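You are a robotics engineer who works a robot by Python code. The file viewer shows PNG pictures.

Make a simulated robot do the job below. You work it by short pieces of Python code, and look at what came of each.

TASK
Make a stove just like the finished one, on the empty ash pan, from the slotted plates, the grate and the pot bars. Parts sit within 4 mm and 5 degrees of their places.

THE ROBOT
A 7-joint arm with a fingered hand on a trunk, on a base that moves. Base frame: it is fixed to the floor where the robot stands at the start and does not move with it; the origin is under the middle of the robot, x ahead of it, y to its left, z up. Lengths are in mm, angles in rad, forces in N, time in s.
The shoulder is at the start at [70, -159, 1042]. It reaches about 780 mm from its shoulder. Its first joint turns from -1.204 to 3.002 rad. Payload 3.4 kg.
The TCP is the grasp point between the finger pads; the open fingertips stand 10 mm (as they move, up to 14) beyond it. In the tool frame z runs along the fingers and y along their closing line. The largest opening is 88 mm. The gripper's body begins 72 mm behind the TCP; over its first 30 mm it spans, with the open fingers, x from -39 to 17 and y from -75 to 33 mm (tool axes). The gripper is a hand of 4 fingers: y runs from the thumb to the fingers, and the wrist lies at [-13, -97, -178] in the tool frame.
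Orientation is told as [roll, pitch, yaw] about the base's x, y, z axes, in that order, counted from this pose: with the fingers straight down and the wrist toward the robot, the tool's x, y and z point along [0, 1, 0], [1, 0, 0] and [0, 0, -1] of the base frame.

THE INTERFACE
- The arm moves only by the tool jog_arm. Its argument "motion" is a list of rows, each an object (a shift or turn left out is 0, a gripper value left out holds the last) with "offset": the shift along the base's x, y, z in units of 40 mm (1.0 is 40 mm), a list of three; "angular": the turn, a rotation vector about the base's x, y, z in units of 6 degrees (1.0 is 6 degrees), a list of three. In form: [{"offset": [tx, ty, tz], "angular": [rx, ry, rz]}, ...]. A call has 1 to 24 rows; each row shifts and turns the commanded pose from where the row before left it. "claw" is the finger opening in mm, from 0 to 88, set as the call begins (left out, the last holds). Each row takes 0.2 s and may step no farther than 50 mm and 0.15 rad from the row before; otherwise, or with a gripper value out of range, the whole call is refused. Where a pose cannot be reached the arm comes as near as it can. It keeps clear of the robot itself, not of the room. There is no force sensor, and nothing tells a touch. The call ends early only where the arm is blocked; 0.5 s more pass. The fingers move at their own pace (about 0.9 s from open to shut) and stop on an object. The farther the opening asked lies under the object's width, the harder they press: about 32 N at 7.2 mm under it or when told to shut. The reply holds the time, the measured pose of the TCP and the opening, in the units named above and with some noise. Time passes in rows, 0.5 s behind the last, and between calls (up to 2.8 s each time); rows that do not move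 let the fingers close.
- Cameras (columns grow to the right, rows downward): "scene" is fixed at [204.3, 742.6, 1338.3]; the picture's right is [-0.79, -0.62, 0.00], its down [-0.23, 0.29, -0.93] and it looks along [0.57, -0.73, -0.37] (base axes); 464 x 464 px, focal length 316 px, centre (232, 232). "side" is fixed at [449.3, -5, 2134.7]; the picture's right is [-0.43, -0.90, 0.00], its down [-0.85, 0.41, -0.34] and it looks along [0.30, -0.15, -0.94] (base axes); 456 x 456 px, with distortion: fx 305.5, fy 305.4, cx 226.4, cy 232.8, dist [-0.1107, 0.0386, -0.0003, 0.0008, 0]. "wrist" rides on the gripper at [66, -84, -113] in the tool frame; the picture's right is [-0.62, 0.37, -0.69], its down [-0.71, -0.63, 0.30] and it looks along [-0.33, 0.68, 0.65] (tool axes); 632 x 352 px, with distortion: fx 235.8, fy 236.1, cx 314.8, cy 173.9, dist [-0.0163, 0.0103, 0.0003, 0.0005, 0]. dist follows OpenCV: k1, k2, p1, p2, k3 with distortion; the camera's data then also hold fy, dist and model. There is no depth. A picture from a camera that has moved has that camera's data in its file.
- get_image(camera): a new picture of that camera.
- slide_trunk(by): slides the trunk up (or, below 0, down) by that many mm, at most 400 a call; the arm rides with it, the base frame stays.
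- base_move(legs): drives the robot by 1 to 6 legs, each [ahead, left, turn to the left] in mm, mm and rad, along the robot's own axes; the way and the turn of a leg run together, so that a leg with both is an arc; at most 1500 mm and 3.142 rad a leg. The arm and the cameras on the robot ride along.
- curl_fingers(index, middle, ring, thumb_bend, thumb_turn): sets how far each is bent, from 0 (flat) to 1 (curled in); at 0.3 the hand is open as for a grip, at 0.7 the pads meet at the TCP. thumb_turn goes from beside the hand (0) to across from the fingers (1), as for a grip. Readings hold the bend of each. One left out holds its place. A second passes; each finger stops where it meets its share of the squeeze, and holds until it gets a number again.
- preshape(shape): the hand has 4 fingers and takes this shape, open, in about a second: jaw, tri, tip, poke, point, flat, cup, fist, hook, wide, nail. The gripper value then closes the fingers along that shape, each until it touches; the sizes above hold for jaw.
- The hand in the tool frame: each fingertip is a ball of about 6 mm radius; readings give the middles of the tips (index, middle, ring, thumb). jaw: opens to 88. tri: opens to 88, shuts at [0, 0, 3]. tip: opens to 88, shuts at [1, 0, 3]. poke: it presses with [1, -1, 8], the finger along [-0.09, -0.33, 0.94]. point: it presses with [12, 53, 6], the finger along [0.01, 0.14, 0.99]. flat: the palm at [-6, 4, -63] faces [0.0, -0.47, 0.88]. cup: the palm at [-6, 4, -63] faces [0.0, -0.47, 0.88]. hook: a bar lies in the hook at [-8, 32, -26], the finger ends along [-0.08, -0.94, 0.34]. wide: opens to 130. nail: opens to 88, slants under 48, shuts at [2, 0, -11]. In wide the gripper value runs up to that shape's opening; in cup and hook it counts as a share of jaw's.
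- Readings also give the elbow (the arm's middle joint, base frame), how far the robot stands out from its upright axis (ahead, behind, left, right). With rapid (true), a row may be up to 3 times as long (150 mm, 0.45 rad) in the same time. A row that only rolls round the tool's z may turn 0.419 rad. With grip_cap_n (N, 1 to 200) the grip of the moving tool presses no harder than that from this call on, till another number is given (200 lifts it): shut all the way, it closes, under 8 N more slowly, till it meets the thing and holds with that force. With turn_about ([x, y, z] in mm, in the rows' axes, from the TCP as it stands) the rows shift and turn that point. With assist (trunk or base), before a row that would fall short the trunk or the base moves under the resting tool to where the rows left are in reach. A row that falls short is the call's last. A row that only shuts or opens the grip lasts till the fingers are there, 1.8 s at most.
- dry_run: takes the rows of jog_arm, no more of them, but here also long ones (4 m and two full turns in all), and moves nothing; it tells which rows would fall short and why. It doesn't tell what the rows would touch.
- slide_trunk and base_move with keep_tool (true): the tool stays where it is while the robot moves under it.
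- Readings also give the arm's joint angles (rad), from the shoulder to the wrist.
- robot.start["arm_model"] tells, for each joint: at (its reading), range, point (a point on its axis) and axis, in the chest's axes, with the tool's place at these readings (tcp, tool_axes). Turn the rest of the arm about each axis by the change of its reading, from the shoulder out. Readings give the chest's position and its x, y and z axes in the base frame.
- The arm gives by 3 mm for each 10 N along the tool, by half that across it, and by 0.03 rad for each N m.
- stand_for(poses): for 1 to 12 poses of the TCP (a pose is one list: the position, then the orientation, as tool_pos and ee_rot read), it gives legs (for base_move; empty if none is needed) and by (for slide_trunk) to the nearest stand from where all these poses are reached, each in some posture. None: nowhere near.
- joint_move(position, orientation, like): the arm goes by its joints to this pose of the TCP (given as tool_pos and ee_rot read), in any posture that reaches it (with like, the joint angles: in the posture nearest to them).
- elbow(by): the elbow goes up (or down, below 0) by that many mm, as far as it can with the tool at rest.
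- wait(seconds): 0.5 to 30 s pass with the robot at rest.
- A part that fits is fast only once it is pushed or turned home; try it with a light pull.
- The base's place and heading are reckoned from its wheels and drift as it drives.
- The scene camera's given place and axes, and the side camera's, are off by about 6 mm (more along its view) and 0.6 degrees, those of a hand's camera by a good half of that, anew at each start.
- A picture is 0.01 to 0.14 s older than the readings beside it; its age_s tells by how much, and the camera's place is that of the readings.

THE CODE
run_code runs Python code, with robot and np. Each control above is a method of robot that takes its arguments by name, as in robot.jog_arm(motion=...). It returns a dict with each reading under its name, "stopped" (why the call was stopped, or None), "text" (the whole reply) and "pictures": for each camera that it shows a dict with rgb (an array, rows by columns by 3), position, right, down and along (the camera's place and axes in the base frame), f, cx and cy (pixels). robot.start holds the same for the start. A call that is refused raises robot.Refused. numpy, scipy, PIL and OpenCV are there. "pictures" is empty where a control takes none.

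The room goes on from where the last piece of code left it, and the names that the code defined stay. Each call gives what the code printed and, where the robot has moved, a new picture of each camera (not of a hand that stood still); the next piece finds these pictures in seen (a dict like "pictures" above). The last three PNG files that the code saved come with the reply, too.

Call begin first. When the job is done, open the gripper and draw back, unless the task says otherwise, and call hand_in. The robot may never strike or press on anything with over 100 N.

Request:
begin()

```text
The code runs in /workdir/runs/start0.
t: 0.0
tool_pos: [370.8, -483.7, 1150.1]
ee_rot: [0.001, 0.001, 0.002]
finger_gap: 87.2
shape: jaw
bend: [0.3, 0.3, 0.3, 0.3, 0.97]
fingertips: [[5.2, 49.1, 1.7], [-8.9, 49.7, 2.7], [-23.1, 49.9, 0.1], [0.3, -50.1, 0.9]]
joint angles: [2.96, 0.197, -1.063, 1.328, 0.651, -1.264, -1.171]
elbow: [128.9, -238.5, 1305.7]
trunk travel left (down, up): [-665.0, 175.0]
robot x, y, heading: [-0.1, 1.6, 0.002]
stands out: [434.0, 225.0, 221.0, 543.0]
chest position: [0.2, -1.0, 1041.9]
chest axes: [[1.0, 0.0, -0.0001], [0.0, 1.0, 0.0015], [0.0001, -0.0015, 1.0]]
at 0 s; pictures: scene, wrist, side
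```

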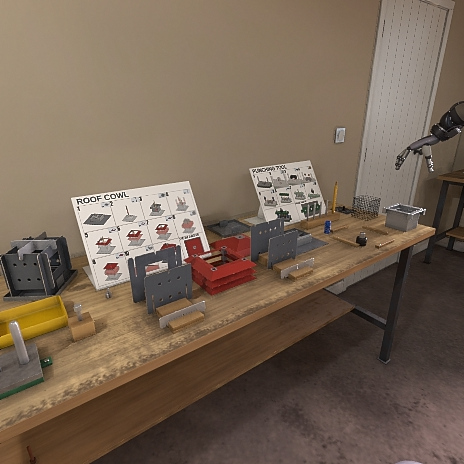

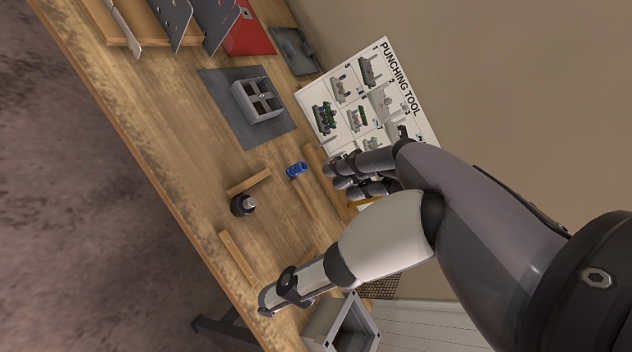

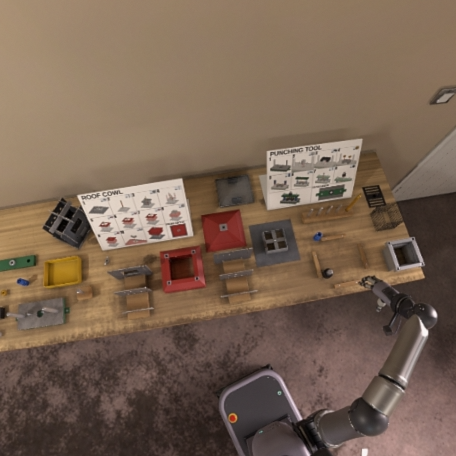

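```python
from PIL import Image
import cv2, json
print(robot.start.keys())
print(robot.start['arm_model'])
P=robot.start['pictures']
for k,v in P.items():
    print(k,{a:b for a,b in v.items() if a!='rgb'})
def up(img,name,box=None,s=3):
    if box is not None:
        img=img[box[1]:box[3],box[0]:box[2]]
    im=cv2.resize(img,None,fx=s,fy=s,interpolation=cv2.INTER_CUBIC)
    Image.fromarray(im).save(name)
up(P['scene']['rgb'],'a.png',(0,150,440,400),3.5)
up(P['side']['rgb'],'b.png',(0,130,440,360),3.5)
up(P['wrist']['rgb'],'c.png',None,2.4)
```

```text
dict_keys(['stopped', 'text', 't', 'tool_pos', 'ee_rot', 'finger_gap', 'shape', 'bend', 'fingertips', 'joint angles', 'elbow', 'trunk travel left (down, up)', 'robot x, y, heading', 'stands out', 'chest position', 'chest axes', 'pictures', 'arm_model'])
{'at': [2.9606, 0.19722, -1.06203, 1.32889, 0.65101, -1.26414, -1.17146], 'range': [[-1.15192, 2.96706], [-0.40143, 2.56563], [-2.56563, 2.56563], [0.03491, 2.51327], [-2.86234, 2.86234], [-2.00713, 2.00713], [-3.00197, 3.00197]], 'point': [[69.9, -90.5, 0.4], [69.9, -157.2, 0.5], [84.7, -173.5, 81.5], [132.1, -236.1, 263.1], [178.6, -317.8, 290.1], [273.5, -492.4, 286.9], [306.6, -492.5, 243.0]], 'axis': [[0.0, -1.0, 0.0015], [0.9837, -0.0003, -0.1799], [0.1765, -0.1945, 0.9649], [0.8763, 0.4775, -0.064], [0.4775, -0.8785, -0.0161], [-0.7358, -0.3898, -0.5538], [0.602, -0.0018, -0.7985]], 'slides': [False, False, False, False, False, False, False], 'tcp': [370.4, -480.2, 109.1], 'tool_axes': [[0.0002, 1.0, -0.0021], [1.0, -0.0002, 0.0002], [0.0002, -0.0021, -1.0]]}
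scene {'position': array([ 204.3,  742.6, 1338.3]), 'right': array([-0.788 , -0.6156,  0.    ]), 'down': array([-0.2285,  0.2925, -0.9286]), 'along': array([ 0.5717, -0.7317, -0.3712]), 'f': 316.1, 'cx': 232.0, 'cy': 232.0, 'age_s': 0.075}
wrist {'position': array([ 286.8, -417.6, 1262.6]), 'right': array([ 0.3696, -0.6222,  0.6901]), 'down': array([-0.6312, -0.7132, -0.305 ]), 'along': array([ 0.6819, -0.3229, -0.6562]), 'f': 235.8, 'cx': 314.8, 'cy': 173.9, 'fy': 236.1, 'dist': array([-0.0163,  0.0103,  0.0003,  0.0005,  0.    ]), 'model': 'radial', 'age_s': 0.043}
side {'position': array([ 449.3,   -5. , 2134.7]), 'right': array([-0.4336, -0.9011,  0.    ]), 'down': array([-0.8485,  0.4083, -0.3365]), 'along': array([ 0.3032, -0.1459, -0.9417]), 'f': 305.5, 'cx': 226.4, 'cy': 232.8, 'fy': 305.4, 'dist': array([-0.1107,  0.0386, -0.0003,  0.0008,  0.    ]), 'model': 'radial', 'age_s': 0.055}
at 0 s; pictures: a.png, b.png, c.png
```

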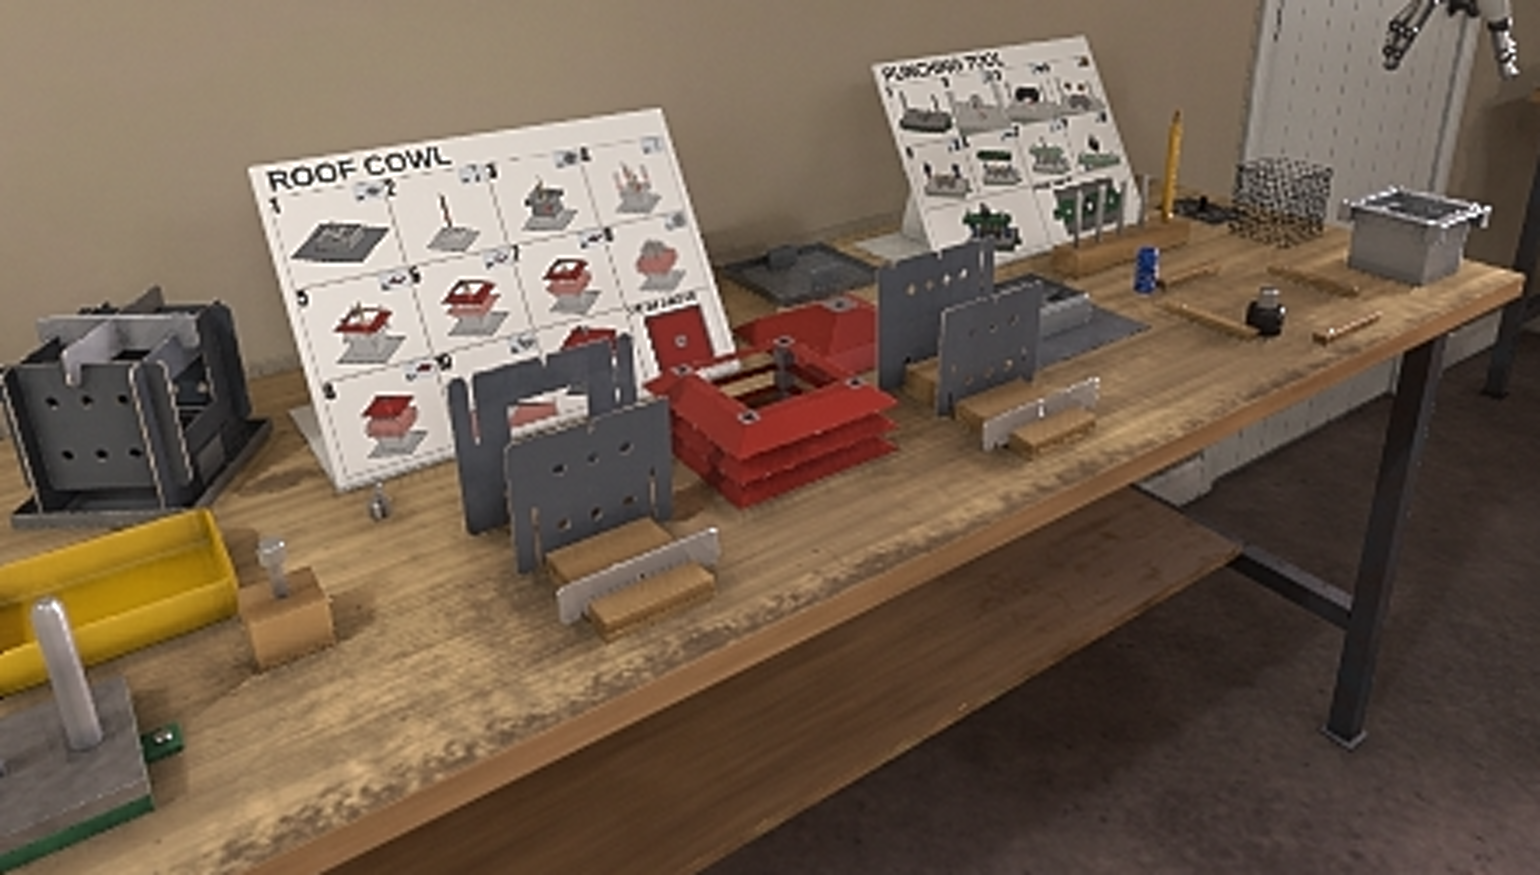

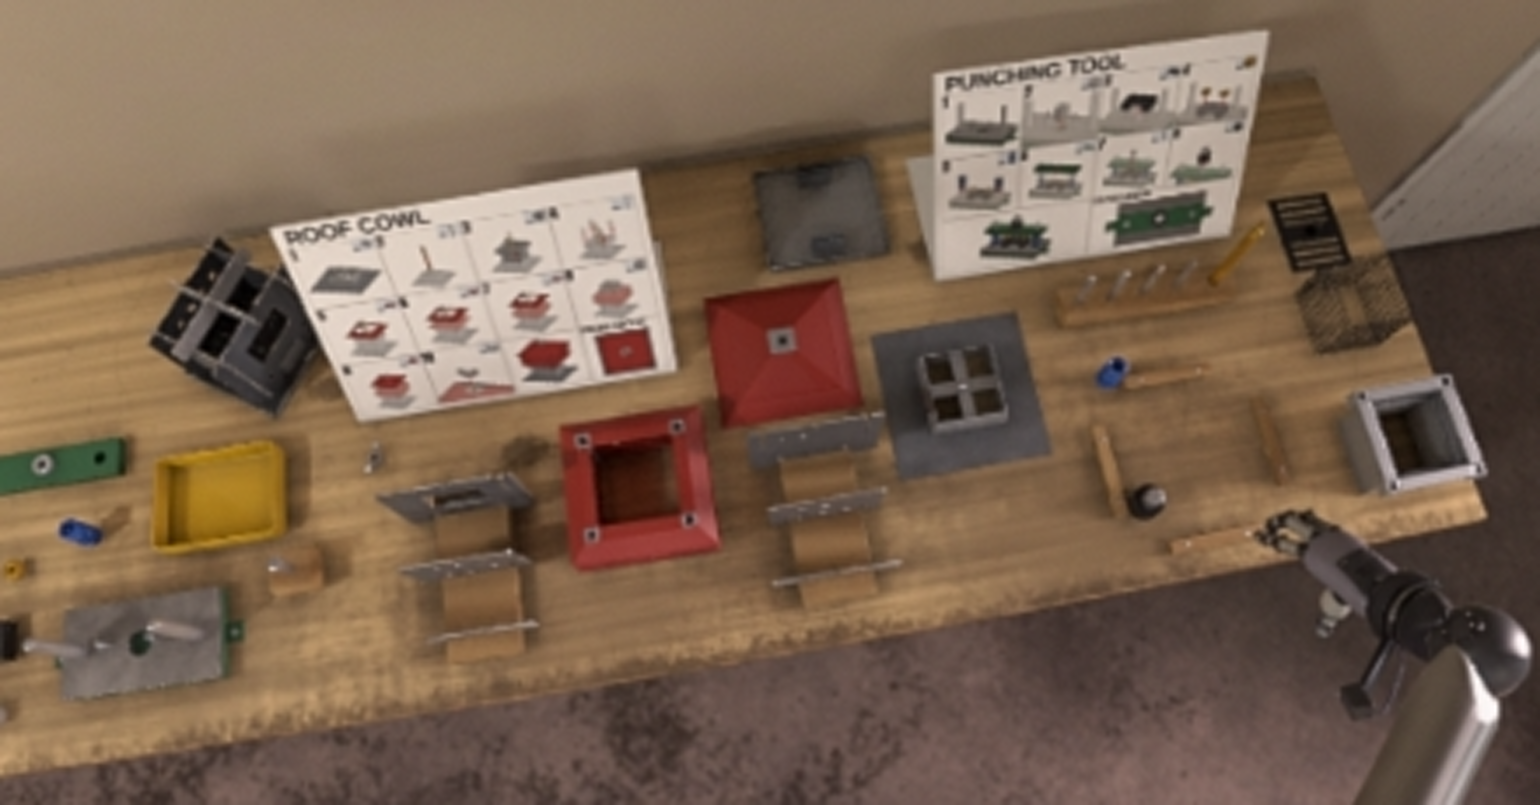

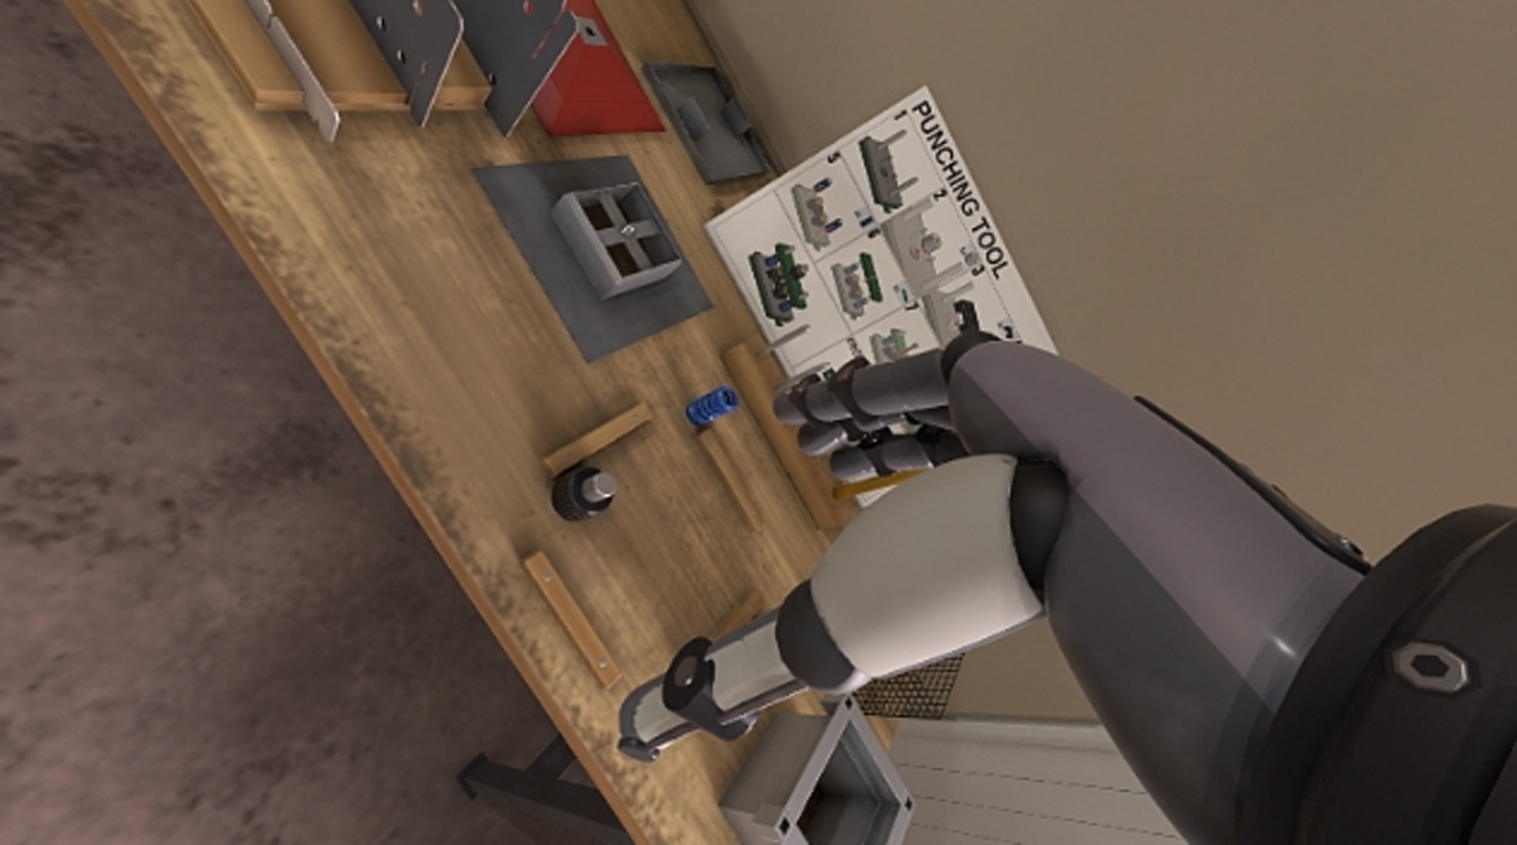

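```python
from scipy.spatial.transform import Rotation as Rot
from scipy.optimize import least_squares
np.set_printoptions(precision=2,suppress=True,linewidth=160)
def KD(c):
    K=np.array([[c['f'],0,c['cx']],[0,c.get('fy',c['f']),c['cy']],[0,0,1.]])
    D=np.array(c.get('dist',np.zeros(5)),float)
    return K,D
def camR(c):
    R=np.array([c['right'],c['down'],c['along']],float)
    U,S,Vt=np.linalg.svd(R); return U@Vt
def ray(c,uv):
    K,D=KD(c)
    p=cv2.undistortPointsIter(np.array([[uv]],float),K,D,None,None,(cv2.TERM_CRITERIA_COUNT,50,0))[0,0]
    d=camR(c).T@np.array([p[0],p[1],1.]); return np.array(c['position'],float),d/np.linalg.norm(d)
def proj(c,X):
    K,D=KD(c); X=np.atleast_2d(np.array(X,float))
    Y=(X-np.array(c['position']))@camR(c).T
    return cv2.projectPoints(Y.reshape(-1,1,3),np.zeros(3),np.zeros(3),K,D)[0].reshape(-1,2)
def onz(c,uv,z):
    o,d=ray(c,uv); return o+d*(z-o[2])/d[2]
def tri(obs):
    A=np.zeros((3,3));b=np.zeros(3)
    for c,uv in obs:
        o,d=ray(c,uv);M=np.eye(3)-np.outer(d,d);A+=M;b+=M@o
    X=np.linalg.solve(A,b)
    return X,[np.round(proj(c,X)[0]-np.array(uv),1) for c,uv in obs]
def px(p,box,s): return ((p[0]+.5)/s-.5+box[0],(p[1]+.5)/s-.5+box[1])
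sc=lambda p:(P['scene'],px(p,(0,150),3.5)); sd=lambda p:(P['side'],px(p,(0,130),3.5)); wr=lambda p:(P['wrist'],px(p,(0,0),2.4))
print('table corner',tri([sc((1524,275)),sd((1487,517))]))
print('board corner',tri([sc((340,489)),sd((360,420))]))
print('board top',tri([sc((249,165)),sd((271,228))]),tri([sc((660,109)),sd((638,170))]))
print('board2 top',tri([sc((872,63)),sd((934,73)),wr((926,86))]),tri([sc((1085,36)),sd((1268,32))]))
print('flange',tri([sd((1050,455)),wr((588,360)),sc((1150,327))]))
print('pan',tri([sd((888,252)),wr((708,182))]))
```

```text
table corner (array([ 297.05, -930.3 ,  807.6 ]), [array([ 2.1, -0. ]), array([-1.4, -1.4])])
board corner (array([1047.51,  338.59,  813.41]), [array([0.1, 0. ]), array([-0.1, -0. ])])
board top (array([1193.58,  296.51, 1073.07]), [array([0.1, 0. ]), array([-0., -0.])]) (array([1081.36, -109.05, 1066.88]), [array([0.8, 0.3]), array([-0.7, -0.4])])
board2 top (array([1048.99, -473.61, 1077.07]), [array([ 1.1, -1.5]), array([-0.7, -1.3]), array([-3.7,  1.4])]) (array([ 934.27, -883.13, 1065.22]), [array([1.1, 0.1]), array([-1.1, -0.8])])
flange (array([ 625.15, -450.32,  812.12]), [array([-0.9, -1.5]), array([-2.4,  1. ]), array([ 1.1, -0.6])])
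pan (array([ 956.59, -393.31,  829.76]), [array([ 0.6, -0.6]), array([-1.2, -0.6])])
at 0 s; pictures: none, as the robot has not moved
```

```python
def ortho(c,z,xr,yr,s=1.0,grid=100,name=None):
    # x up, y left
    xs=np.arange(xr[1],xr[0],-1/s); ys=np.arange(yr[1],yr[0],-1/s)
    XX,YY=np.meshgrid(xs,ys,indexing='ij')
    pts=np.stack([XX.ravel(),YY.ravel(),np.full(XX.size,z)],1)
    uv=fproj(c,pts).astype(np.float32)
    im=cv2.remap(c['rgb'],uv[:,0].reshape(XX.shape),uv[:,1].reshape(XX.shape),cv2.INTER_CUBIC)
    im=np.ascontiguousarray(im)
    if grid:
        ov=im.copy()
        for x in np.arange(np.ceil(xr[0]/grid)*grid,xr[1],grid):
            r=int(round((xr[1]-x)*s)); cv2.line(ov,(0,r),(im.shape[1],r),(0,255,255),1); cv2.putText(im,str(int(x)),(2,r-2),0,.45,(255,255,0),1);cv2.putText(ov,str(int(x)),(2,r-2),0,.45,(255,255,0),1)
        for y in np.arange(np.ceil(yr[0]/grid)*grid,yr[1],grid):
            q=int(round((yr[1]-y)*s)); cv2.line(ov,(q,0),(q,im.shape[0]),(0,255,255),1); cv2.putText(im,str(int(y)),(q+2,12),0,.45,(255,255,0),1);cv2.putText(ov,str(int(y)),(q+2,12),0,.45,(255,255,0),1)
        im=cv2.addWeighted(im,.75,ov,.25,0)
    if name: Image.fromarray(im).save(name)
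    return im
def fproj(c,X):
    K,D=KD(c); Y=(np.atleast_2d(X)-np.array(c['position']))@camR(c).T
    bad=Y[:,2]<1; zz=np.where(bad,1,Y[:,2])
    x=Y[:,0]/zz;y=Y[:,1]/zz;r2=x*x+y*y
    k=1+D[0]*r2+D[1]*r2*r2+D[4]*r2**3
    xd=x*k+2*D[2]*x*y+D[3]*(r2+2*x*x); yd=y*k+D[2]*(r2+2*y*y)+2*D[3]*x*y
    uv=np.stack([K[0,0]*xd+K[0,2],K[1,1]*yd+K[1,2]],1); uv[bad|(r2>6)]=-1e4
    return uv
ortho(P['side'],811,(-300,1450),(-1100,900),0.8,name='a.png')
```

```text
at 0 s; pictures: a.png
```

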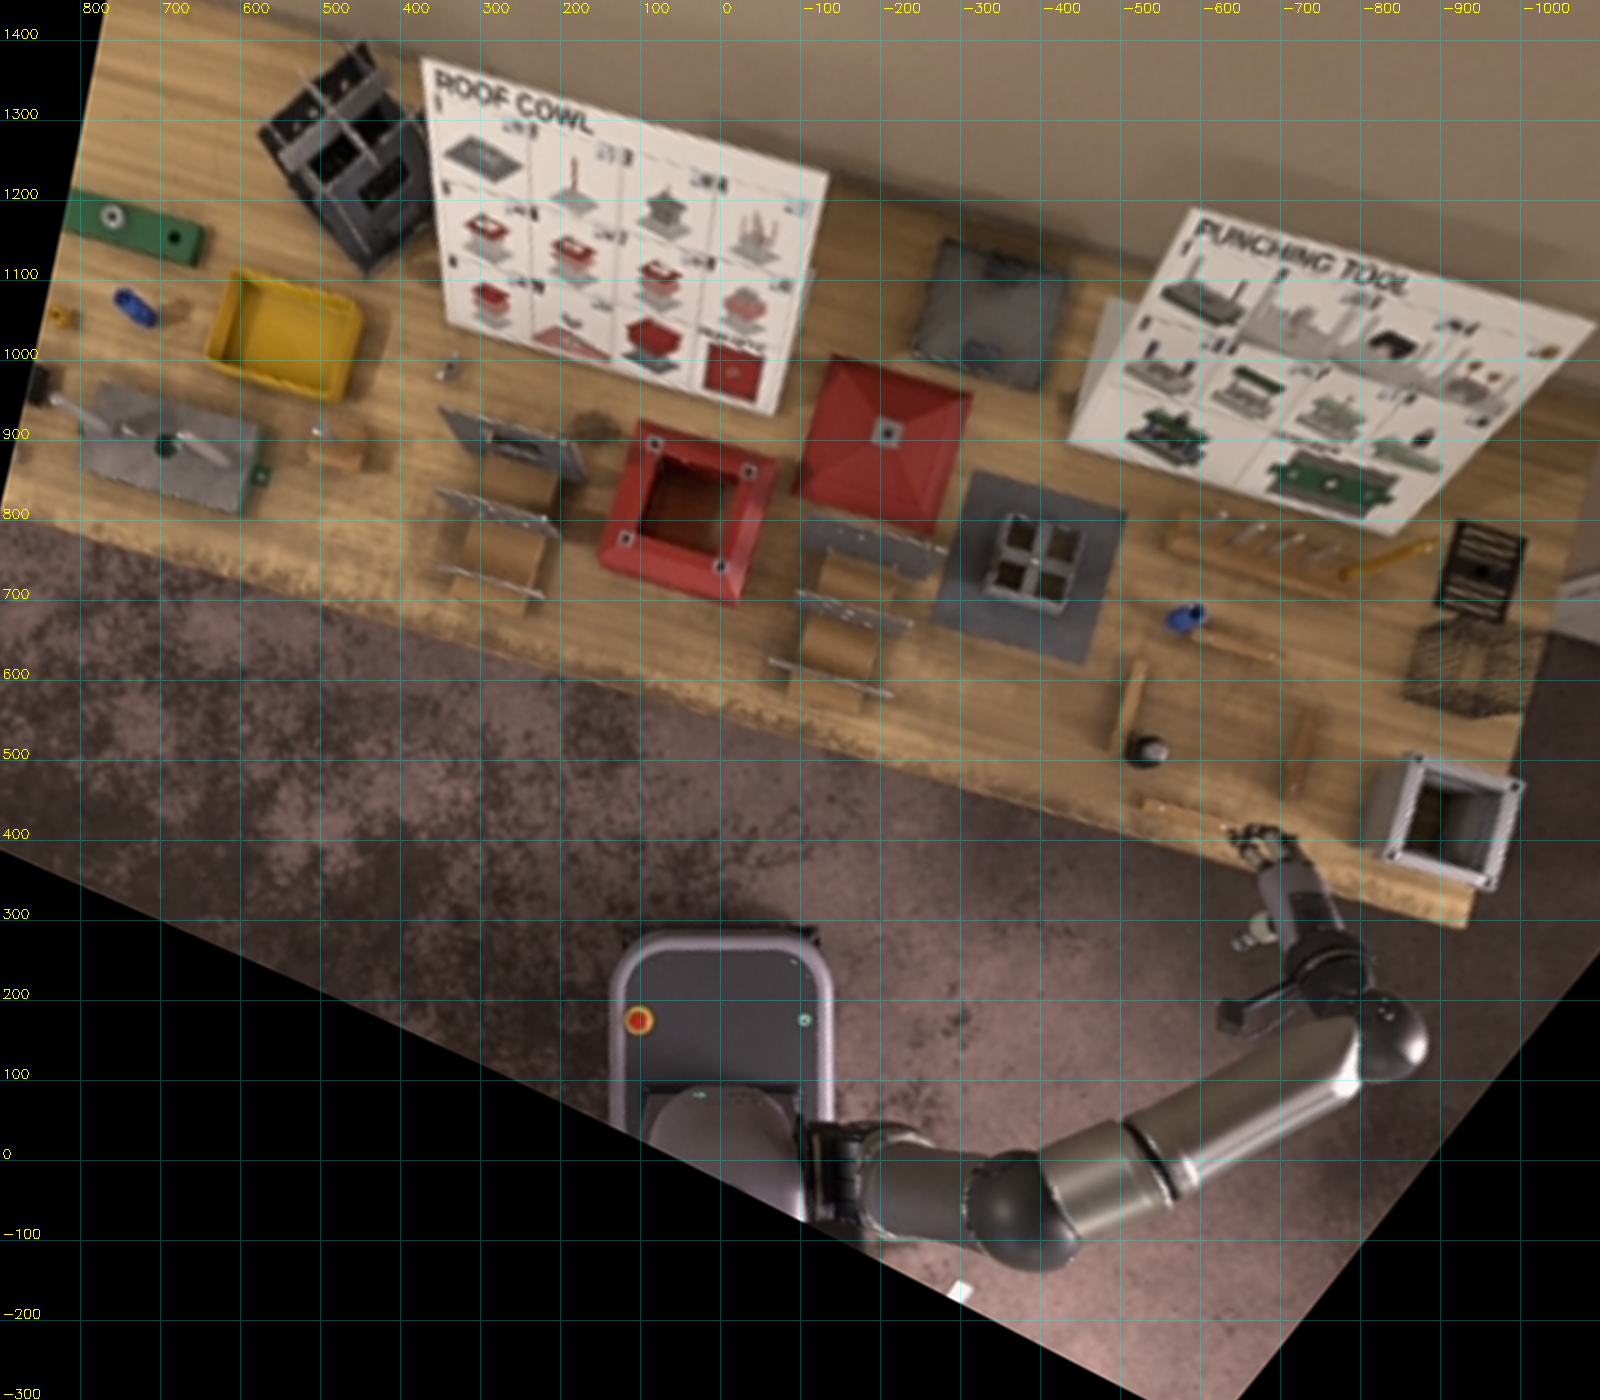

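```python
R0=np.array([[0,1,0],[1,0,0],[0,0,-1.]]).T
def rpy2R(r): return Rot.from_euler('xyz',r).as_matrix()@R0
def R2rpy(R): return Rot.from_matrix(R@R0.T).as_euler('xyz')
def Rz(a): return Rot.from_euler('z',a,degrees=True).as_matrix()
def Rx(a): return Rot.from_euler('x',a,degrees=True).as_matrix()
def Ry(a): return Rot.from_euler('y',a,degrees=True).as_matrix()
AM=robot.start['arm_model']
q0=np.array(AM['at']);AP=np.array(AM['point']);AA=np.array(AM['axis']);AA/=np.linalg.norm(AA,axis=1)[:,None];QR=np.array(AM['range'])
def fk(q):
    R=np.eye(3);t=np.zeros(3);pts=[]
    for i in range(7):
        pts.append(R@AP[i]+t)
        Ri=Rot.from_rotvec(AA[i]*(q[i]-q0[i])).as_matrix()
        t=R@(AP[i]-Ri@AP[i])+t; R=R@Ri
    return R@np.array(AM['tcp'])+t, R@np.array(AM['tool_axes']).T, np.array(pts)
for q in [np.zeros(7),q0]:
    print(fk(q))
TH=-15.3
B=Rz(TH)  # bench -> base
def b2w(p): return B@np.array(p,float)
def w2b(p): return B.T@np.array(p,float)
pan=np.array([1055,-335,930.])
for yaw in [0,90,-90,180]:
    r=robot.stand_for(poses=[list(pan)+list(R2rpy(Rz(TH+yaw)@R0))])
    print(yaw,r['text'])
```

```text
(array([  40.25, -145.74, -771.8 ]), array([[-0. ,  0.8, -0.6],
       [ 1. , -0. , -0. ],
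       [-0. , -0.6, -0.8]]), array([[  69.9 ,  -90.5 ,    0.4 ],
       [  69.9 , -157.2 ,    0.5 ],
       [  69.92, -157.3 ,  -83.44],
       [  41.29, -157.58, -279.21],
       [  69.87, -157.71, -372.74],
       [  69.88, -158.03, -571.49],
       [  69.89, -158.11, -626.47]]))
(array([ 370.4, -480.2,  109.1]), array([[ 0.,  1.,  0.],
       [ 1., -0., -0.],
       [-0.,  0., -1.]]), array([[  69.9,  -90.5,    0.4],
       [  69.9, -157.2,    0.5],
       [  84.7, -173.5,   81.5],
       [ 132.1, -236.1,  263.1],
       [ 178.6, -317.8,  290.1],
       [ 273.5, -492.4,  286.9],
       [ 306.6, -492.5,  243. ]]))
0 legs: [[450.0, -75.0, 0.0]]
by: 0.0
90 legs: [[525.0, -75.0, 0.0]]
by: 100.0
-90 legs: [[600.0, 150.0, 0.0]]
by: 100.0
180 legs: None
by: None
at 0 s; pictures: scene, wrist, side
```

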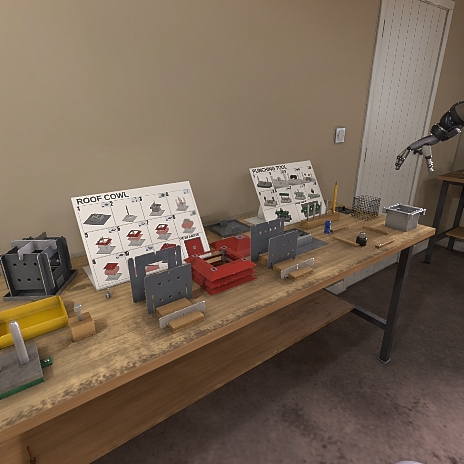

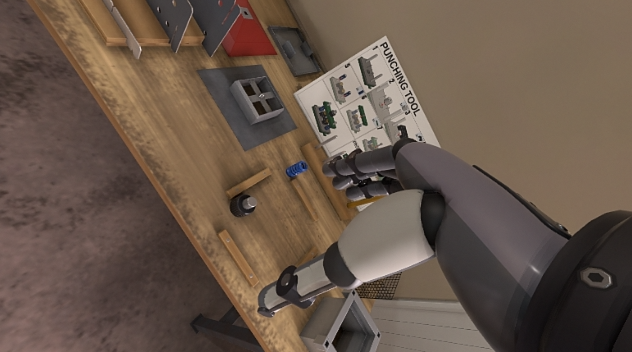

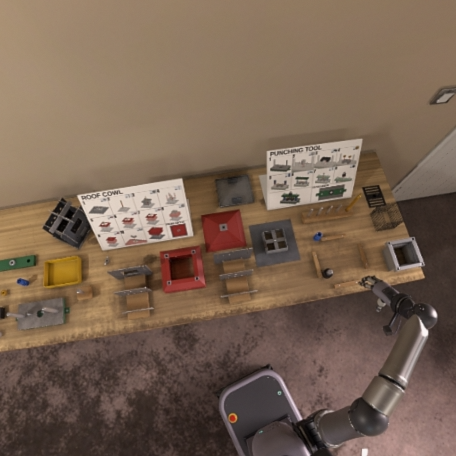

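```python
print('leg foot',w2b(onz(*sc((1345,745)),0)))
for z in [150,200,250,300,350]:
    print(z,'shelf corner',w2b(onz(*sc((1240,545)),z)),w2b(onz(*sc((700,868)),z)))
S={'last':robot.start}
def upd(r):
    if r.get('tool_pos') is not None: S['last']=r
    if r.get('stopped'): print('STOPPED:',r['stopped'])
    return r
def pose():
    r=S['last']; return np.array(r['tool_pos'],float), rpy2R(r['ee_rot'])
def status():
    r=S['last'];p,R=pose()
    print('t',r['t'],'tcp',p,'bench',w2b(p),'rpyB',np.degrees(R2rpy(B.T@R)),'gap',r['finger_gap'],'\n q',np.array(r['joint angles']),'elbowB',w2b(r['elbow']),'base',r['robot x, y, heading'],'chest z',r['chest position'][2])
def mkrows(dp,rv,step=30,astep=5.5,n=None):
    dp=np.array(dp,float);rv=np.array(rv,float)
    if n is None: n=int(max(1,np.ceil(np.linalg.norm(dp)/step),np.ceil(np.degrees(np.linalg.norm(rv))/astep)))
    return [{'offset':list(map(float,dp/n/40)),'angular':list(map(float,np.degrees(rv)/n/6))} for _ in range(n)]
def jog(rows,**kw):
    r=None
    for i in range(0,len(rows),24):
        r=upd(robot.jog_arm(motion=rows[i:i+24],**kw))
        if r.get('stopped'): break
    return r
def rows_to(p,R=None,step=30,astep=5.5):
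    p0,Rc=pose()
    rv=np.zeros(3) if R is None else Rot.from_matrix(R@Rc.T).as_rotvec()
    return mkrows(np.array(p)-p0,rv,step,astep)
def goto(p,R=None,step=30,astep=5.5,**kw):
    return jog(rows_to(p,R,step,astep),**kw)
IM={}
def snap(name,cam='wrist'):
    r=robot.get_image(camera=cam); c=dict(r['pictures'][cam]); 
    if r.get('tool_pos') is not None: S['last']=r
    c['tcp'],c['R']=pose(); c['base']=S['last']['robot x, y, heading']; c['tips']=S['last'].get('fingertips')
    IM[name]=c; return c
r=upd(robot.slide_trunk(by=150)); print(r['text'])
r=robot.get_image(camera='wrist'); print(r.keys())
```

```text
leg foot [ 594.21 -735.14    0.  ]
150 shelf corner [ 902.26 -875.96  150.  ] [901.21 276.15 150.  ]
200 shelf corner [ 864.34 -806.69  200.  ] [863.33 296.94 200.  ]
250 shelf corner [ 826.43 -737.43  250.  ] [825.46 317.73 250.  ]
300 shelf corner [ 788.51 -668.16  300.  ] [787.59 338.51 300.  ]
350 shelf corner [ 750.59 -598.9   350.  ] [749.71 359.3  350.  ]
t: 2.4
tool_pos: [371.5, -482.9, 1298.2]
ee_rot: [0.001, 0.001, 0.002]
finger_gap: 87.2
shape: jaw
bend: [0.3, 0.3, 0.3, 0.3, 0.97]
fingertips: [[5.2, 49.1, 1.7], [-8.9, 49.7, 2.7], [-23.1, 49.9, 0.1], [0.3, -50.1, 0.9]]
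joint angles: [2.96, 0.199, -1.063, 1.326, 0.651, -1.265, -1.171]
elbow: [132.8, -237.2, 1451.7]
trunk travel left (down, up): [-815.0, 25.0]
robot x, y, heading: [-0.1, 1.6, 0.002]
stands out: [435.0, 225.0, 221.0, 543.0]
chest position: [-0.9, -1.6, 1191.4]
chest axes: [[1.0, 0.0, -0.0001], [0.0, 1.0, 0.0016], [0.0001, -0.0016, 1.0]]
dict_keys(['stopped', 'text', 'taken', 'pictures'])
at 2 s; pictures: scene, wrist, side
```

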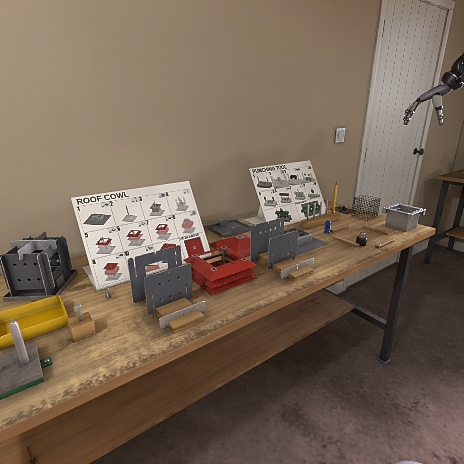

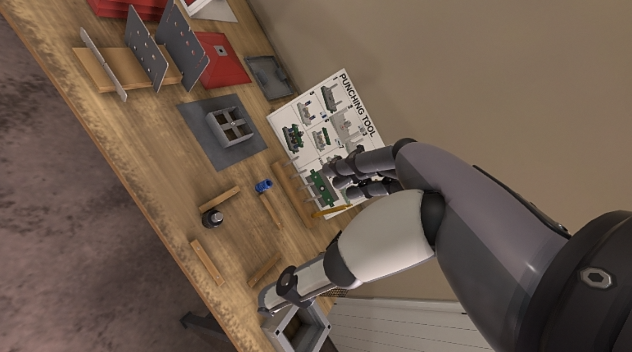

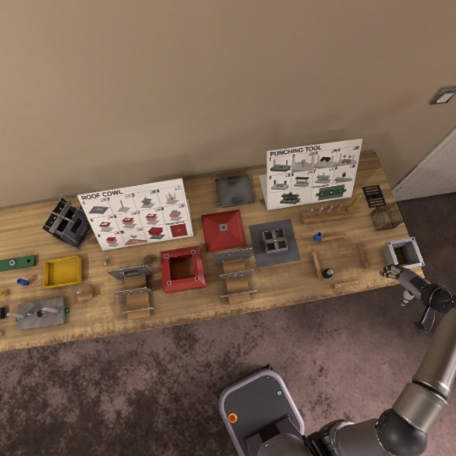

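```python
snap('s0');snap('side0','side');snap('scene0','scene')
r=goto([400,-200,1300],R0); status()
snap('s1')
```

```text
t 4.6 tcp [ 384.1 -348.5 1302.5] bench [ 462.45 -234.79 1302.5 ] rpyB [ 0.06  0.06 15.41] gap 87.2 
 q [ 2.78 -0.34 -1.25  1.74  1.06 -1.39 -1.26] elbowB [ 192.77  -45.24 1444.6 ] base [-0.1, 1.6, 0.002] chest z 1191.7
at 5 s; pictures: scene, wrist, side
```

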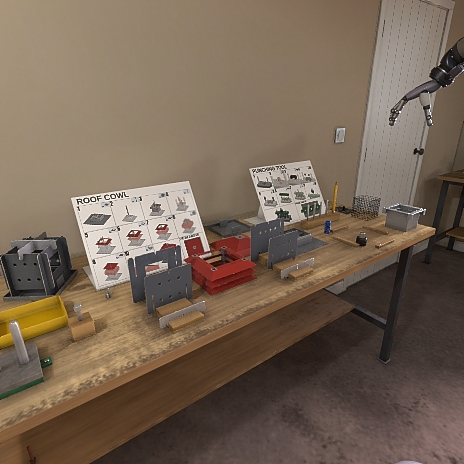

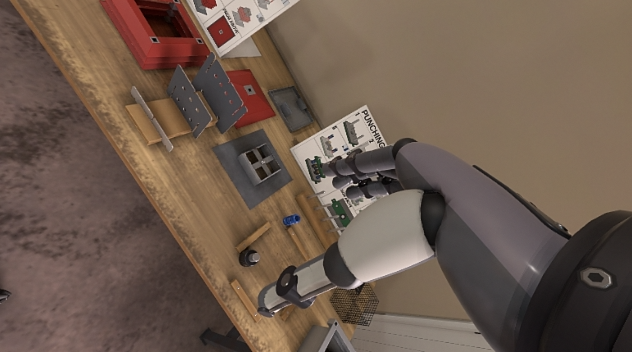

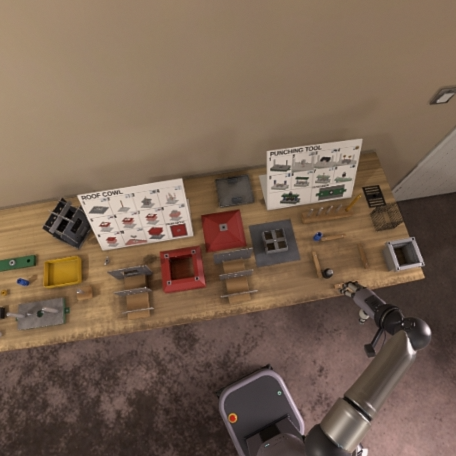

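```python
print(r['text'])
def ik(p,R,qi,wq=0.02):
    def f(q):
        pp,RR,_=fk(q)
        return np.concatenate([(pp-p)/100,Rot.from_matrix(RR@R.T).as_rotvec()*2,wq*1e-1*(q-qi)])
    s=least_squares(f,np.clip(qi,QR[:,0]+.01,QR[:,1]-.01),bounds=(QR[:,0],QR[:,1]))
    pp,RR,pts=fk(s.x)
    return s.x,np.linalg.norm(pp-p),np.degrees(np.linalg.norm(Rot.from_matrix(RR@R.T).as_rotvec())),pts
rng=np.random.default_rng(0)
def iks(p,R,n=30):
    out=[]
    for i in range(n):
        q,e,a,pts=ik(np.array(p,float),R,rng.uniform(QR[:,0],QR[:,1]))
        if e<1 and a<.5: out.append((q,pts))
    return out
for p in [(500,-200,-150),(680,-200,-200)]:
  for yaw in [0,-90,90]:
    o=iks(p,Rz(yaw)@R0,16)
    print(p,yaw,len(o))
    for q,pts in sorted(o,key=lambda t:t[0][0])[::2]: print('   ',q,'elbow',pts[3])
```

```text
t: 4.6
tool_pos: [384.1, -348.5, 1302.5]
ee_rot: [0.001, 0.001, 0.002]
finger_gap: 87.2
shape: jaw
bend: [0.3, 0.3, 0.3, 0.3, 0.97]
fingertips: [[5.2, 49.1, 1.7], [-8.9, 49.7, 2.7], [-23.1, 49.9, 0.1], [0.3, -50.1, 0.9]]
joint angles: [2.782, -0.339, -1.248, 1.74, 1.059, -1.388, -1.264]
elbow: [174.0, -94.5, 1444.6]
out of reach, approached as far as the arm can: row 5 (row 5: the arm would meet the robot's body; short by 7.0 mm and 0.0 rad)
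joints allow a turn about the tool's z of: [0.0, -1.571]
trunk travel left (down, up): [-815.0, 25.0]
robot x, y, heading: [-0.1, 1.6, 0.002]
stands out: [448.0, 225.0, 221.0, 406.0]
chest position: [-1.0, -0.5, 1191.7]
chest axes: [[1.0, 0.0, -0.0002], [0.0, 1.0, 0.001], [0.0002, -0.001, 1.0]]
(500, -200, -150) 0 8
    [ 0.96  1.12  2.37  2.08  0.99  1.45 -2.35] elbow [ 196.23 -400.27  -62.85]
    [ 1.66  1.24  1.56  2.08 -2.01 -1.2   0.93] elbow [ 188.21 -412.04   11.22]
    [ 2.19  1.17  0.96  2.08 -1.93 -1.03  1.01] elbow [ 184.97 -406.05   62.86]
    [ 2.74  0.17 -0.09  2.08 -0.32 -0.01  0.13] elbow [ 203.26 -207.32  242.9 ]
(500, -200, -150) -90 12
    [-1.01  2.54 -2.24  1.69 -1.54 -1.73  2.47] elbow [ 285.05 -297.18  115.27]
    [ 1.8   0.73  1.36  1.69  1.33  2.01 -0.7 ] elbow [ 292.84 -322.37   46.03]
    [ 1.8   0.73  1.36  1.69 -1.81 -2.01  2.44] elbow [ 292.84 -322.37   46.04]
    [ 1.82  0.72  1.33  1.69  1.35  1.99 -0.7 ] elbow [ 292.39 -321.48   51.17]
    [ 2.16  0.58  0.86  1.69  1.63  1.7  -0.68] elbow [ 284.05 -292.9   122.06]
    [ 2.5  -0.4  -0.18  1.69 -0.28 -0.9   1.84] elbow [248.4  -52.25 190.7 ]
(500, -200, -150) 90 12
    [-1.15  2.14 -2.09  1.46 -0.7  -1.24 -1.34] elbow [ 232.35 -379.42   57.79]
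    [-1.15  2.14 -2.09  1.46  2.44  1.24  1.8 ] elbow [ 232.36 -379.4    57.85]
    [1.51 1.05 1.74 1.46 2.12 1.43 1.97] elbow [ 234.35 -385.21   -4.21]
    [ 2.19  0.91  0.72  1.46 -0.48 -1.16 -1.47] elbow [ 234.57 -365.54   92.88]
    [ 2.36  0.09 -0.36  1.46 -2.31  1.31  0.84] elbow [ 284.17 -191.41  179.3 ]
    [ 2.39  0.17 -0.27  1.46  0.71 -1.25 -2.24] elbow [ 277.6 -211.7  182. ]
(680, -200, -200) 0 12
    [ 1.06 -0.21 -2.57  1.11  2.74 -1.37 -0.4 ] elbow [ 322.62 -113.46 -114.7 ]
    [ 1.23  0.6   2.15  1.11 -2.24 -1.16  0.41] elbow [ 305.06 -295.94  -66.64]
    [ 1.79  0.62  1.08  1.11  1.55  0.75 -2.55] elbow [ 309.35 -299.47   38.97]
    [ 2.01  0.44  0.54  1.11 -1.09 -0.51  0.49] elbow [ 315.5  -262.52   87.92]
    [ 2.05 -0.12 -0.4   1.11  0.96 -0.47 -0.71] elbow [ 330.05 -134.6   104.73]
    [ 2.1   0.16  0.05  1.11 -0.08 -0.35 -0.09] elbow [ 323.48 -199.44  114.37]
(680, -200, -200) -90 0
(680, -200, -200) 90 0
at 5 s; pictures: none, as the robot has not moved
```

```python
def upd(r):
    if r.get('tool_pos') is not None: S['last']=r
    if r.get('stopped'): print('STOPPED:',r['stopped'])
    S['short']=False
    for l in r['text'].split('\n'):
        if 'out of reach' in l or 'block' in l or 'short' in l or 'bump' in l: print('!!',l); S['short']=True
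    return r
def jog(rows,**kw):
    r=None
    for i in range(0,len(rows),24):
        r=upd(robot.jog_arm(motion=rows[i:i+24],**kw))
        if r.get('stopped') or S['short']: break
    return r
def chest():
    r=S['last']; return np.array(r['chest position']),np.array(r['chest axes']).T
def toChest(p,R):
    c,A=chest(); return A.T@(np.array(p)-c),A.T@R
def jmove(p,R,like=None):
    kw={} if like is None else {'like':[float(x) for x in like]}
    return upd(robot.joint_move(position=[float(x) for x in p],orientation=[float(x) for x in R2rpy(R)],**kw))
p=np.array([520,-200,1230.]);pc,Rc=toChest(p,R0)
for q,pts in sorted(iks(pc,Rc,30),key=lambda t:t[0][0]): print(q,pts[3])
```

```text
[-0.88  2.14 -1.76  1.71 -1.56 -1.42  0.71] [ 207.12 -377.67  108.29]
[-0.72  2.16 -1.96  1.71 -1.49 -1.34  0.7 ] [ 196.14 -374.15  127.19]
[-0.67  2.18 -2.03  1.71 -1.46 -1.31  0.7 ] [ 192.38 -372.32  133.82]
[-0.44  2.28 -2.37  1.71  1.85  1.14 -2.48] [ 171.98 -355.66  171.52]
[ 1.72  0.95  2.09  1.71 -1.84 -1.71  0.67] [ 248.56 -370.27   42.17]
[ 1.91  0.99  1.84  1.71 -1.73 -1.6   0.69] [ 232.92 -376.66   66.22]
[ 1.99  1.    1.74  1.71 -1.69 -1.56  0.7 ] [ 226.75 -378.     76.  ]
[ 2.    1.01  1.72  1.71  1.45  1.56 -2.44] [ 226.1  -378.1    77.06]
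[ 2.01  1.01  1.71  1.71 -1.69 -1.55  0.7 ] [ 225.51 -378.19   78.  ]
[ 2.05  1.01  1.66  1.71 -1.67 -1.53  0.7 ] [ 222.37 -378.55   83.06]
[ 2.5   0.95  1.07  1.71  1.7   1.28 -2.45] [ 189.56 -370.72  138.86]
[ 2.78  0.8   0.65  1.71  1.93  1.06 -2.51] [ 163.98 -345.09  187.32]
[ 2.83  0.75  0.57  1.71 -1.15 -1.01  0.61] [ 158.94 -336.75  197.7 ]
[ 2.83 -0.4  -0.57  1.71  0.95 -0.88 -0.78] [173.23 -61.68 243.92]
[ 2.83 -0.4  -0.57  1.71  0.95 -0.88 -0.78] [173.23 -61.68 243.92]
[ 2.86  0.71  0.51  1.71  2.05  0.97 -2.55] [ 154.69 -328.39  206.8 ]
[ 2.87 -0.33 -0.49  1.71  0.85 -0.82 -0.72] [165.42 -77.64 252.69]
[ 2.97  0.5   0.26  1.71 -0.78 -0.79  0.42] [ 140.44 -283.71  241.49]
[ 2.97  0.5   0.26  1.71 -0.78 -0.79  0.42] [ 140.44 -283.71  241.48]
at 5 s; pictures: none, as the robot has not moved
```

```python
r=jmove([520,-200,1260],R0,like=[2.78,0.8,0.65,1.71,-1.2,-1.06,0.63]); status()
snap('s2')
def drive(u,v,hB=0,**kw):
    x,y,h=S['last']['robot x, y, heading']
    t=b2w([u,v,0])[:2]-np.array([x,y]); 
    d=Rz(-np.degrees(h))[:2,:2]@t; dh=np.radians(TH+hB)-h
    legs=[[float(d[0]),float(d[1]),0.]]
    if abs(dh)>0.01: legs.append([0.,0.,float(dh)])
    return upd(robot.base_move(legs=legs,**kw))
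r=drive(230,500); status(); print(r['text'])
```

```text
t 8.9 tcp [ 518.5 -198.7 1261.6] bench [ 552.55  -54.84 1261.6 ] rpyB [-0.06  0.   15.19] gap 87.2 
 q [ 2.79  0.77  0.7   1.64 -1.16 -1.13  0.6 ] elbowB [ 245.34 -279.47 1387.1 ] base [-0.1, 1.6, 0.002] chest z 1192.0
t 13.1 tcp [ 802.5   85.7 1260.9] bench [ 751.44  294.42 1260.9 ] rpyB [-0.11  0.   -0.46] gap 87.2 
 q [ 2.79  0.76  0.7   1.63 -1.16 -1.13  0.6 ] elbowB [ 394.81  159.12 1387.8 ] base [352.5, 417.0, -0.268] chest z 1191.6
t: 13.1
tool_pos: [802.5, 85.7, 1260.9]
ee_rot: [-0.002, 0.0, -0.275]
finger_gap: 87.2
shape: jaw
bend: [0.3, 0.3, 0.3, 0.3, 0.97]
fingertips: [[5.2, 49.1, 1.7], [-8.9, 49.7, 2.7], [-23.1, 49.9, 0.1], [0.3, -50.1, 0.9]]
joint angles: [2.791, 0.764, 0.7, 1.634, -1.159, -1.134, 0.597]
elbow: [422.8, 49.3, 1387.8]
trunk travel left (down, up): [-815.0, 25.0]
robot x, y, heading: [352.5, 417.0, -0.268]
stands out: [585.0, 254.0, 261.0, 418.0]
chest position: [354.4, 416.2, 1191.6]
chest axes: [[0.9632, -0.2687, -0.0008], [0.2687, 0.9632, 0.001], [0.0005, -0.0011, 1.0]]
at 13 s; pictures: scene, wrist, side
```

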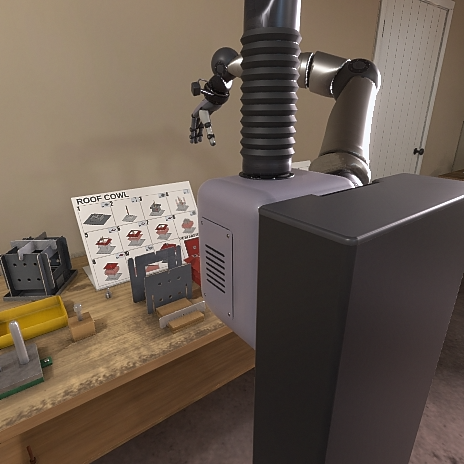

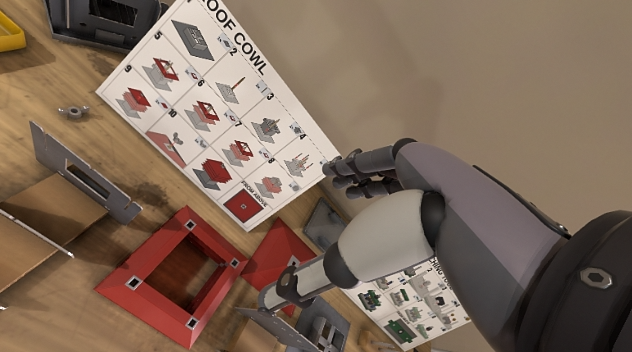

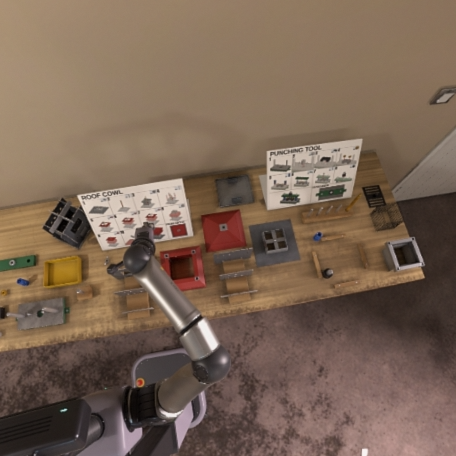

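```python
snap('l0')
r=drive(350,950); status()
c=snap('f0'); up(c['rgb'],'a.png',None,2.4)
```

```text
t 16.3 tcp [1034.8  486.2 1260.7] bench [ 869.83  742.02 1260.7 ] rpyB [-0.17  0.11 -0.57] gap 87.2 
 q [ 2.79  0.76  0.7   1.63 -1.16 -1.13  0.6 ] elbowB [ 513.25  604.25 1386.3 ] base [589.4, 821.6, -0.27] chest z 1192.7
at 16 s; pictures: scene, wrist, side, a.png
```

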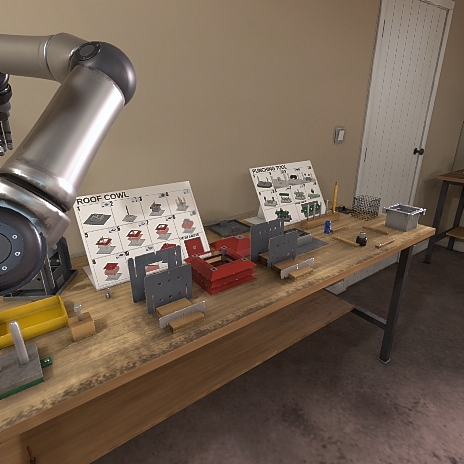

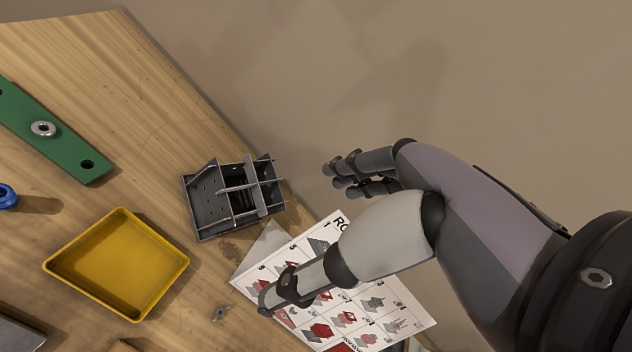

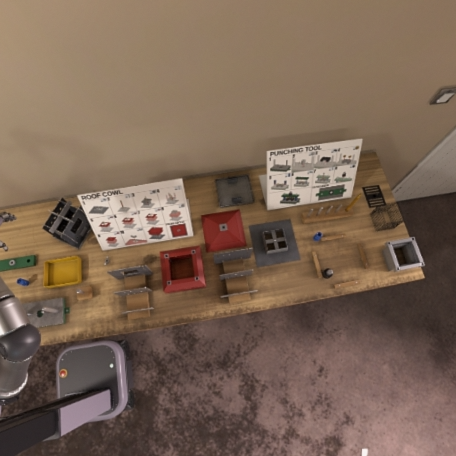

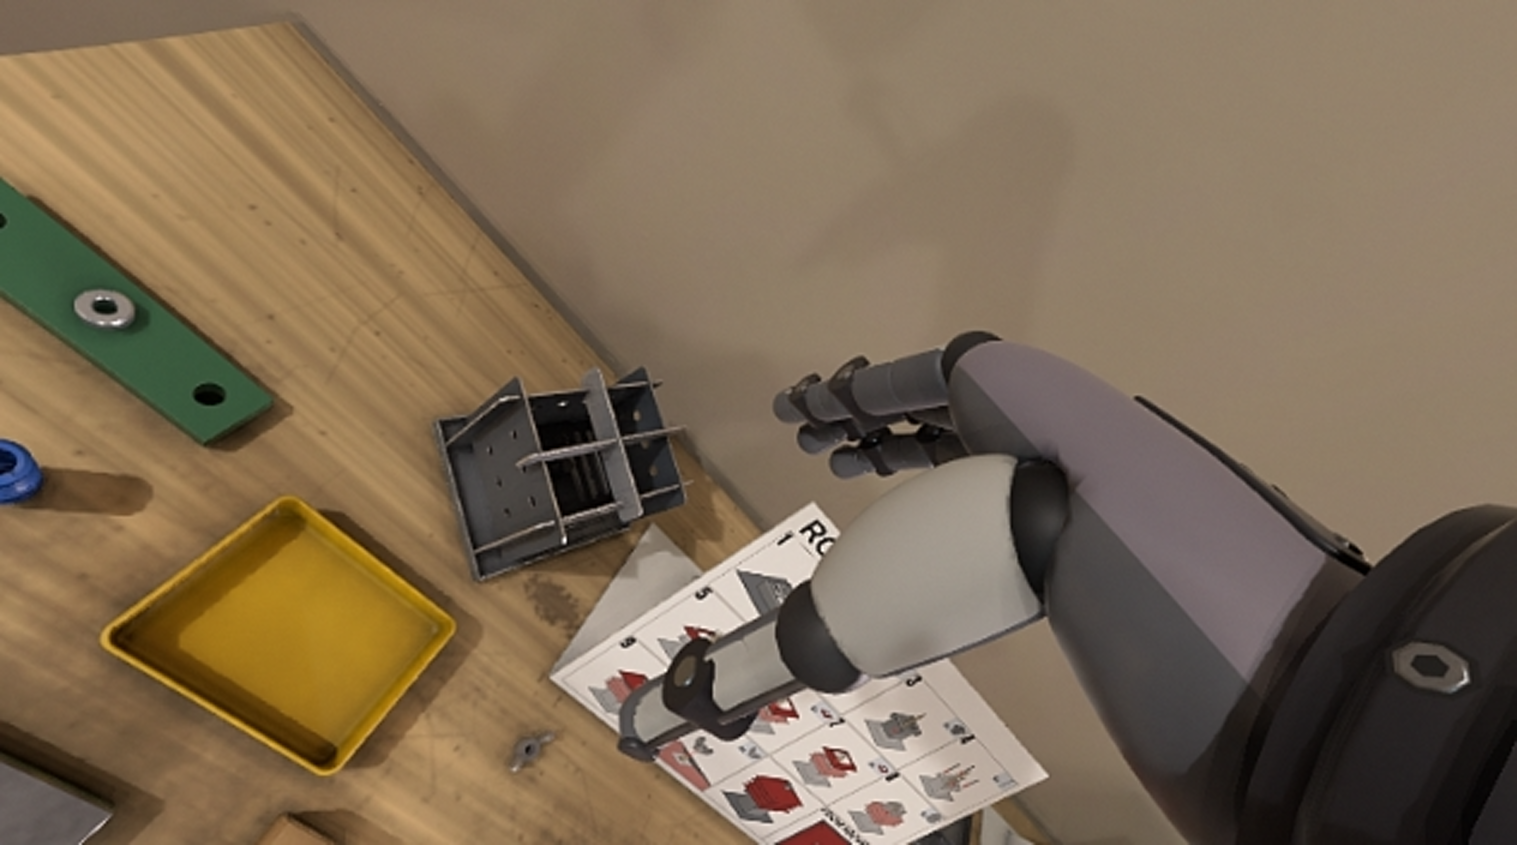

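```python
c=IM['f0']
for nm,p,z in [('bench back corner',(290,15),811),('bench back',(640,400),811),('pan c1',(436,422),823),('pan c2',(478,580),823),('board',(552,678),811)]:
    print(nm,w2b(onz(c,px(p,(0,0),2.4),z)))
CAMP=np.array([66,-84,-113.])
c0=P['wrist']; p0=np.array(robot.start['tool_pos']);Rt0=rpy2R(robot.start['ee_rot'])
CAMP=Rt0.T@(c0['position']-p0); CAMR=camR(c0)@Rt0  # rows: right, down, along in tool frame
print(CAMP,CAMR)
def viewpose(target,Rb,dist,uv=(200,140)):
    # target bench coords; Rb tool rot in the bench frame
    d=CAMR.T@np.array([(uv[0]-314.8)/235.8,(uv[1]-173.9)/236.1,1]);d/=np.linalg.norm(d)
    cam=np.array(target)-Rb@d*dist
    return cam-Rb@CAMP,cam
def gob(p,Rb=None,**kw):
    return goto(b2w(p),None if Rb is None else B@Rb,**kw)
def dry(p,Rb=None):
    r=robot.dry_run(motion=rows_to(b2w(p),None if Rb is None else B@Rb,60,10)[:24]); return r['text']
tg=[1070,760,900]
for Rb in [R0,Ry(25)@R0,Rz(-40)@R0,Rz(30)@Ry(-20)@R0]:
    print(viewpose(tg,Rb,260))
```

```text
bench back corner [1251.37 1192.37  811.  ]
bench back [1233.8   678.87  811.  ]
pan c1 [1032.73  817.82  823.  ]
pan c2 [948.17 693.34 823.  ]
board [923.67 576.29 811.  ]
[  66.38  -83.98 -112.35] [[-0.62  0.37 -0.69]
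 [-0.71 -0.63  0.3 ]
 [-0.32  0.68  0.66]]
(array([1016.32,  675.  , 1007.43]), array([ 932.34,  741.38, 1119.78]))
(array([1066.75,  675.  , 1020.05]), array([1038.12,  741.38, 1157.37]))
(array([ 974.25,  729.39, 1007.43]), array([ 952.58,  834.22, 1119.78]))
(array([1036.99,  642.8 ,  982.59]), array([ 902.18,  641.61, 1059.45]))
at 16 s; pictures: none, as the robot has not moved
```

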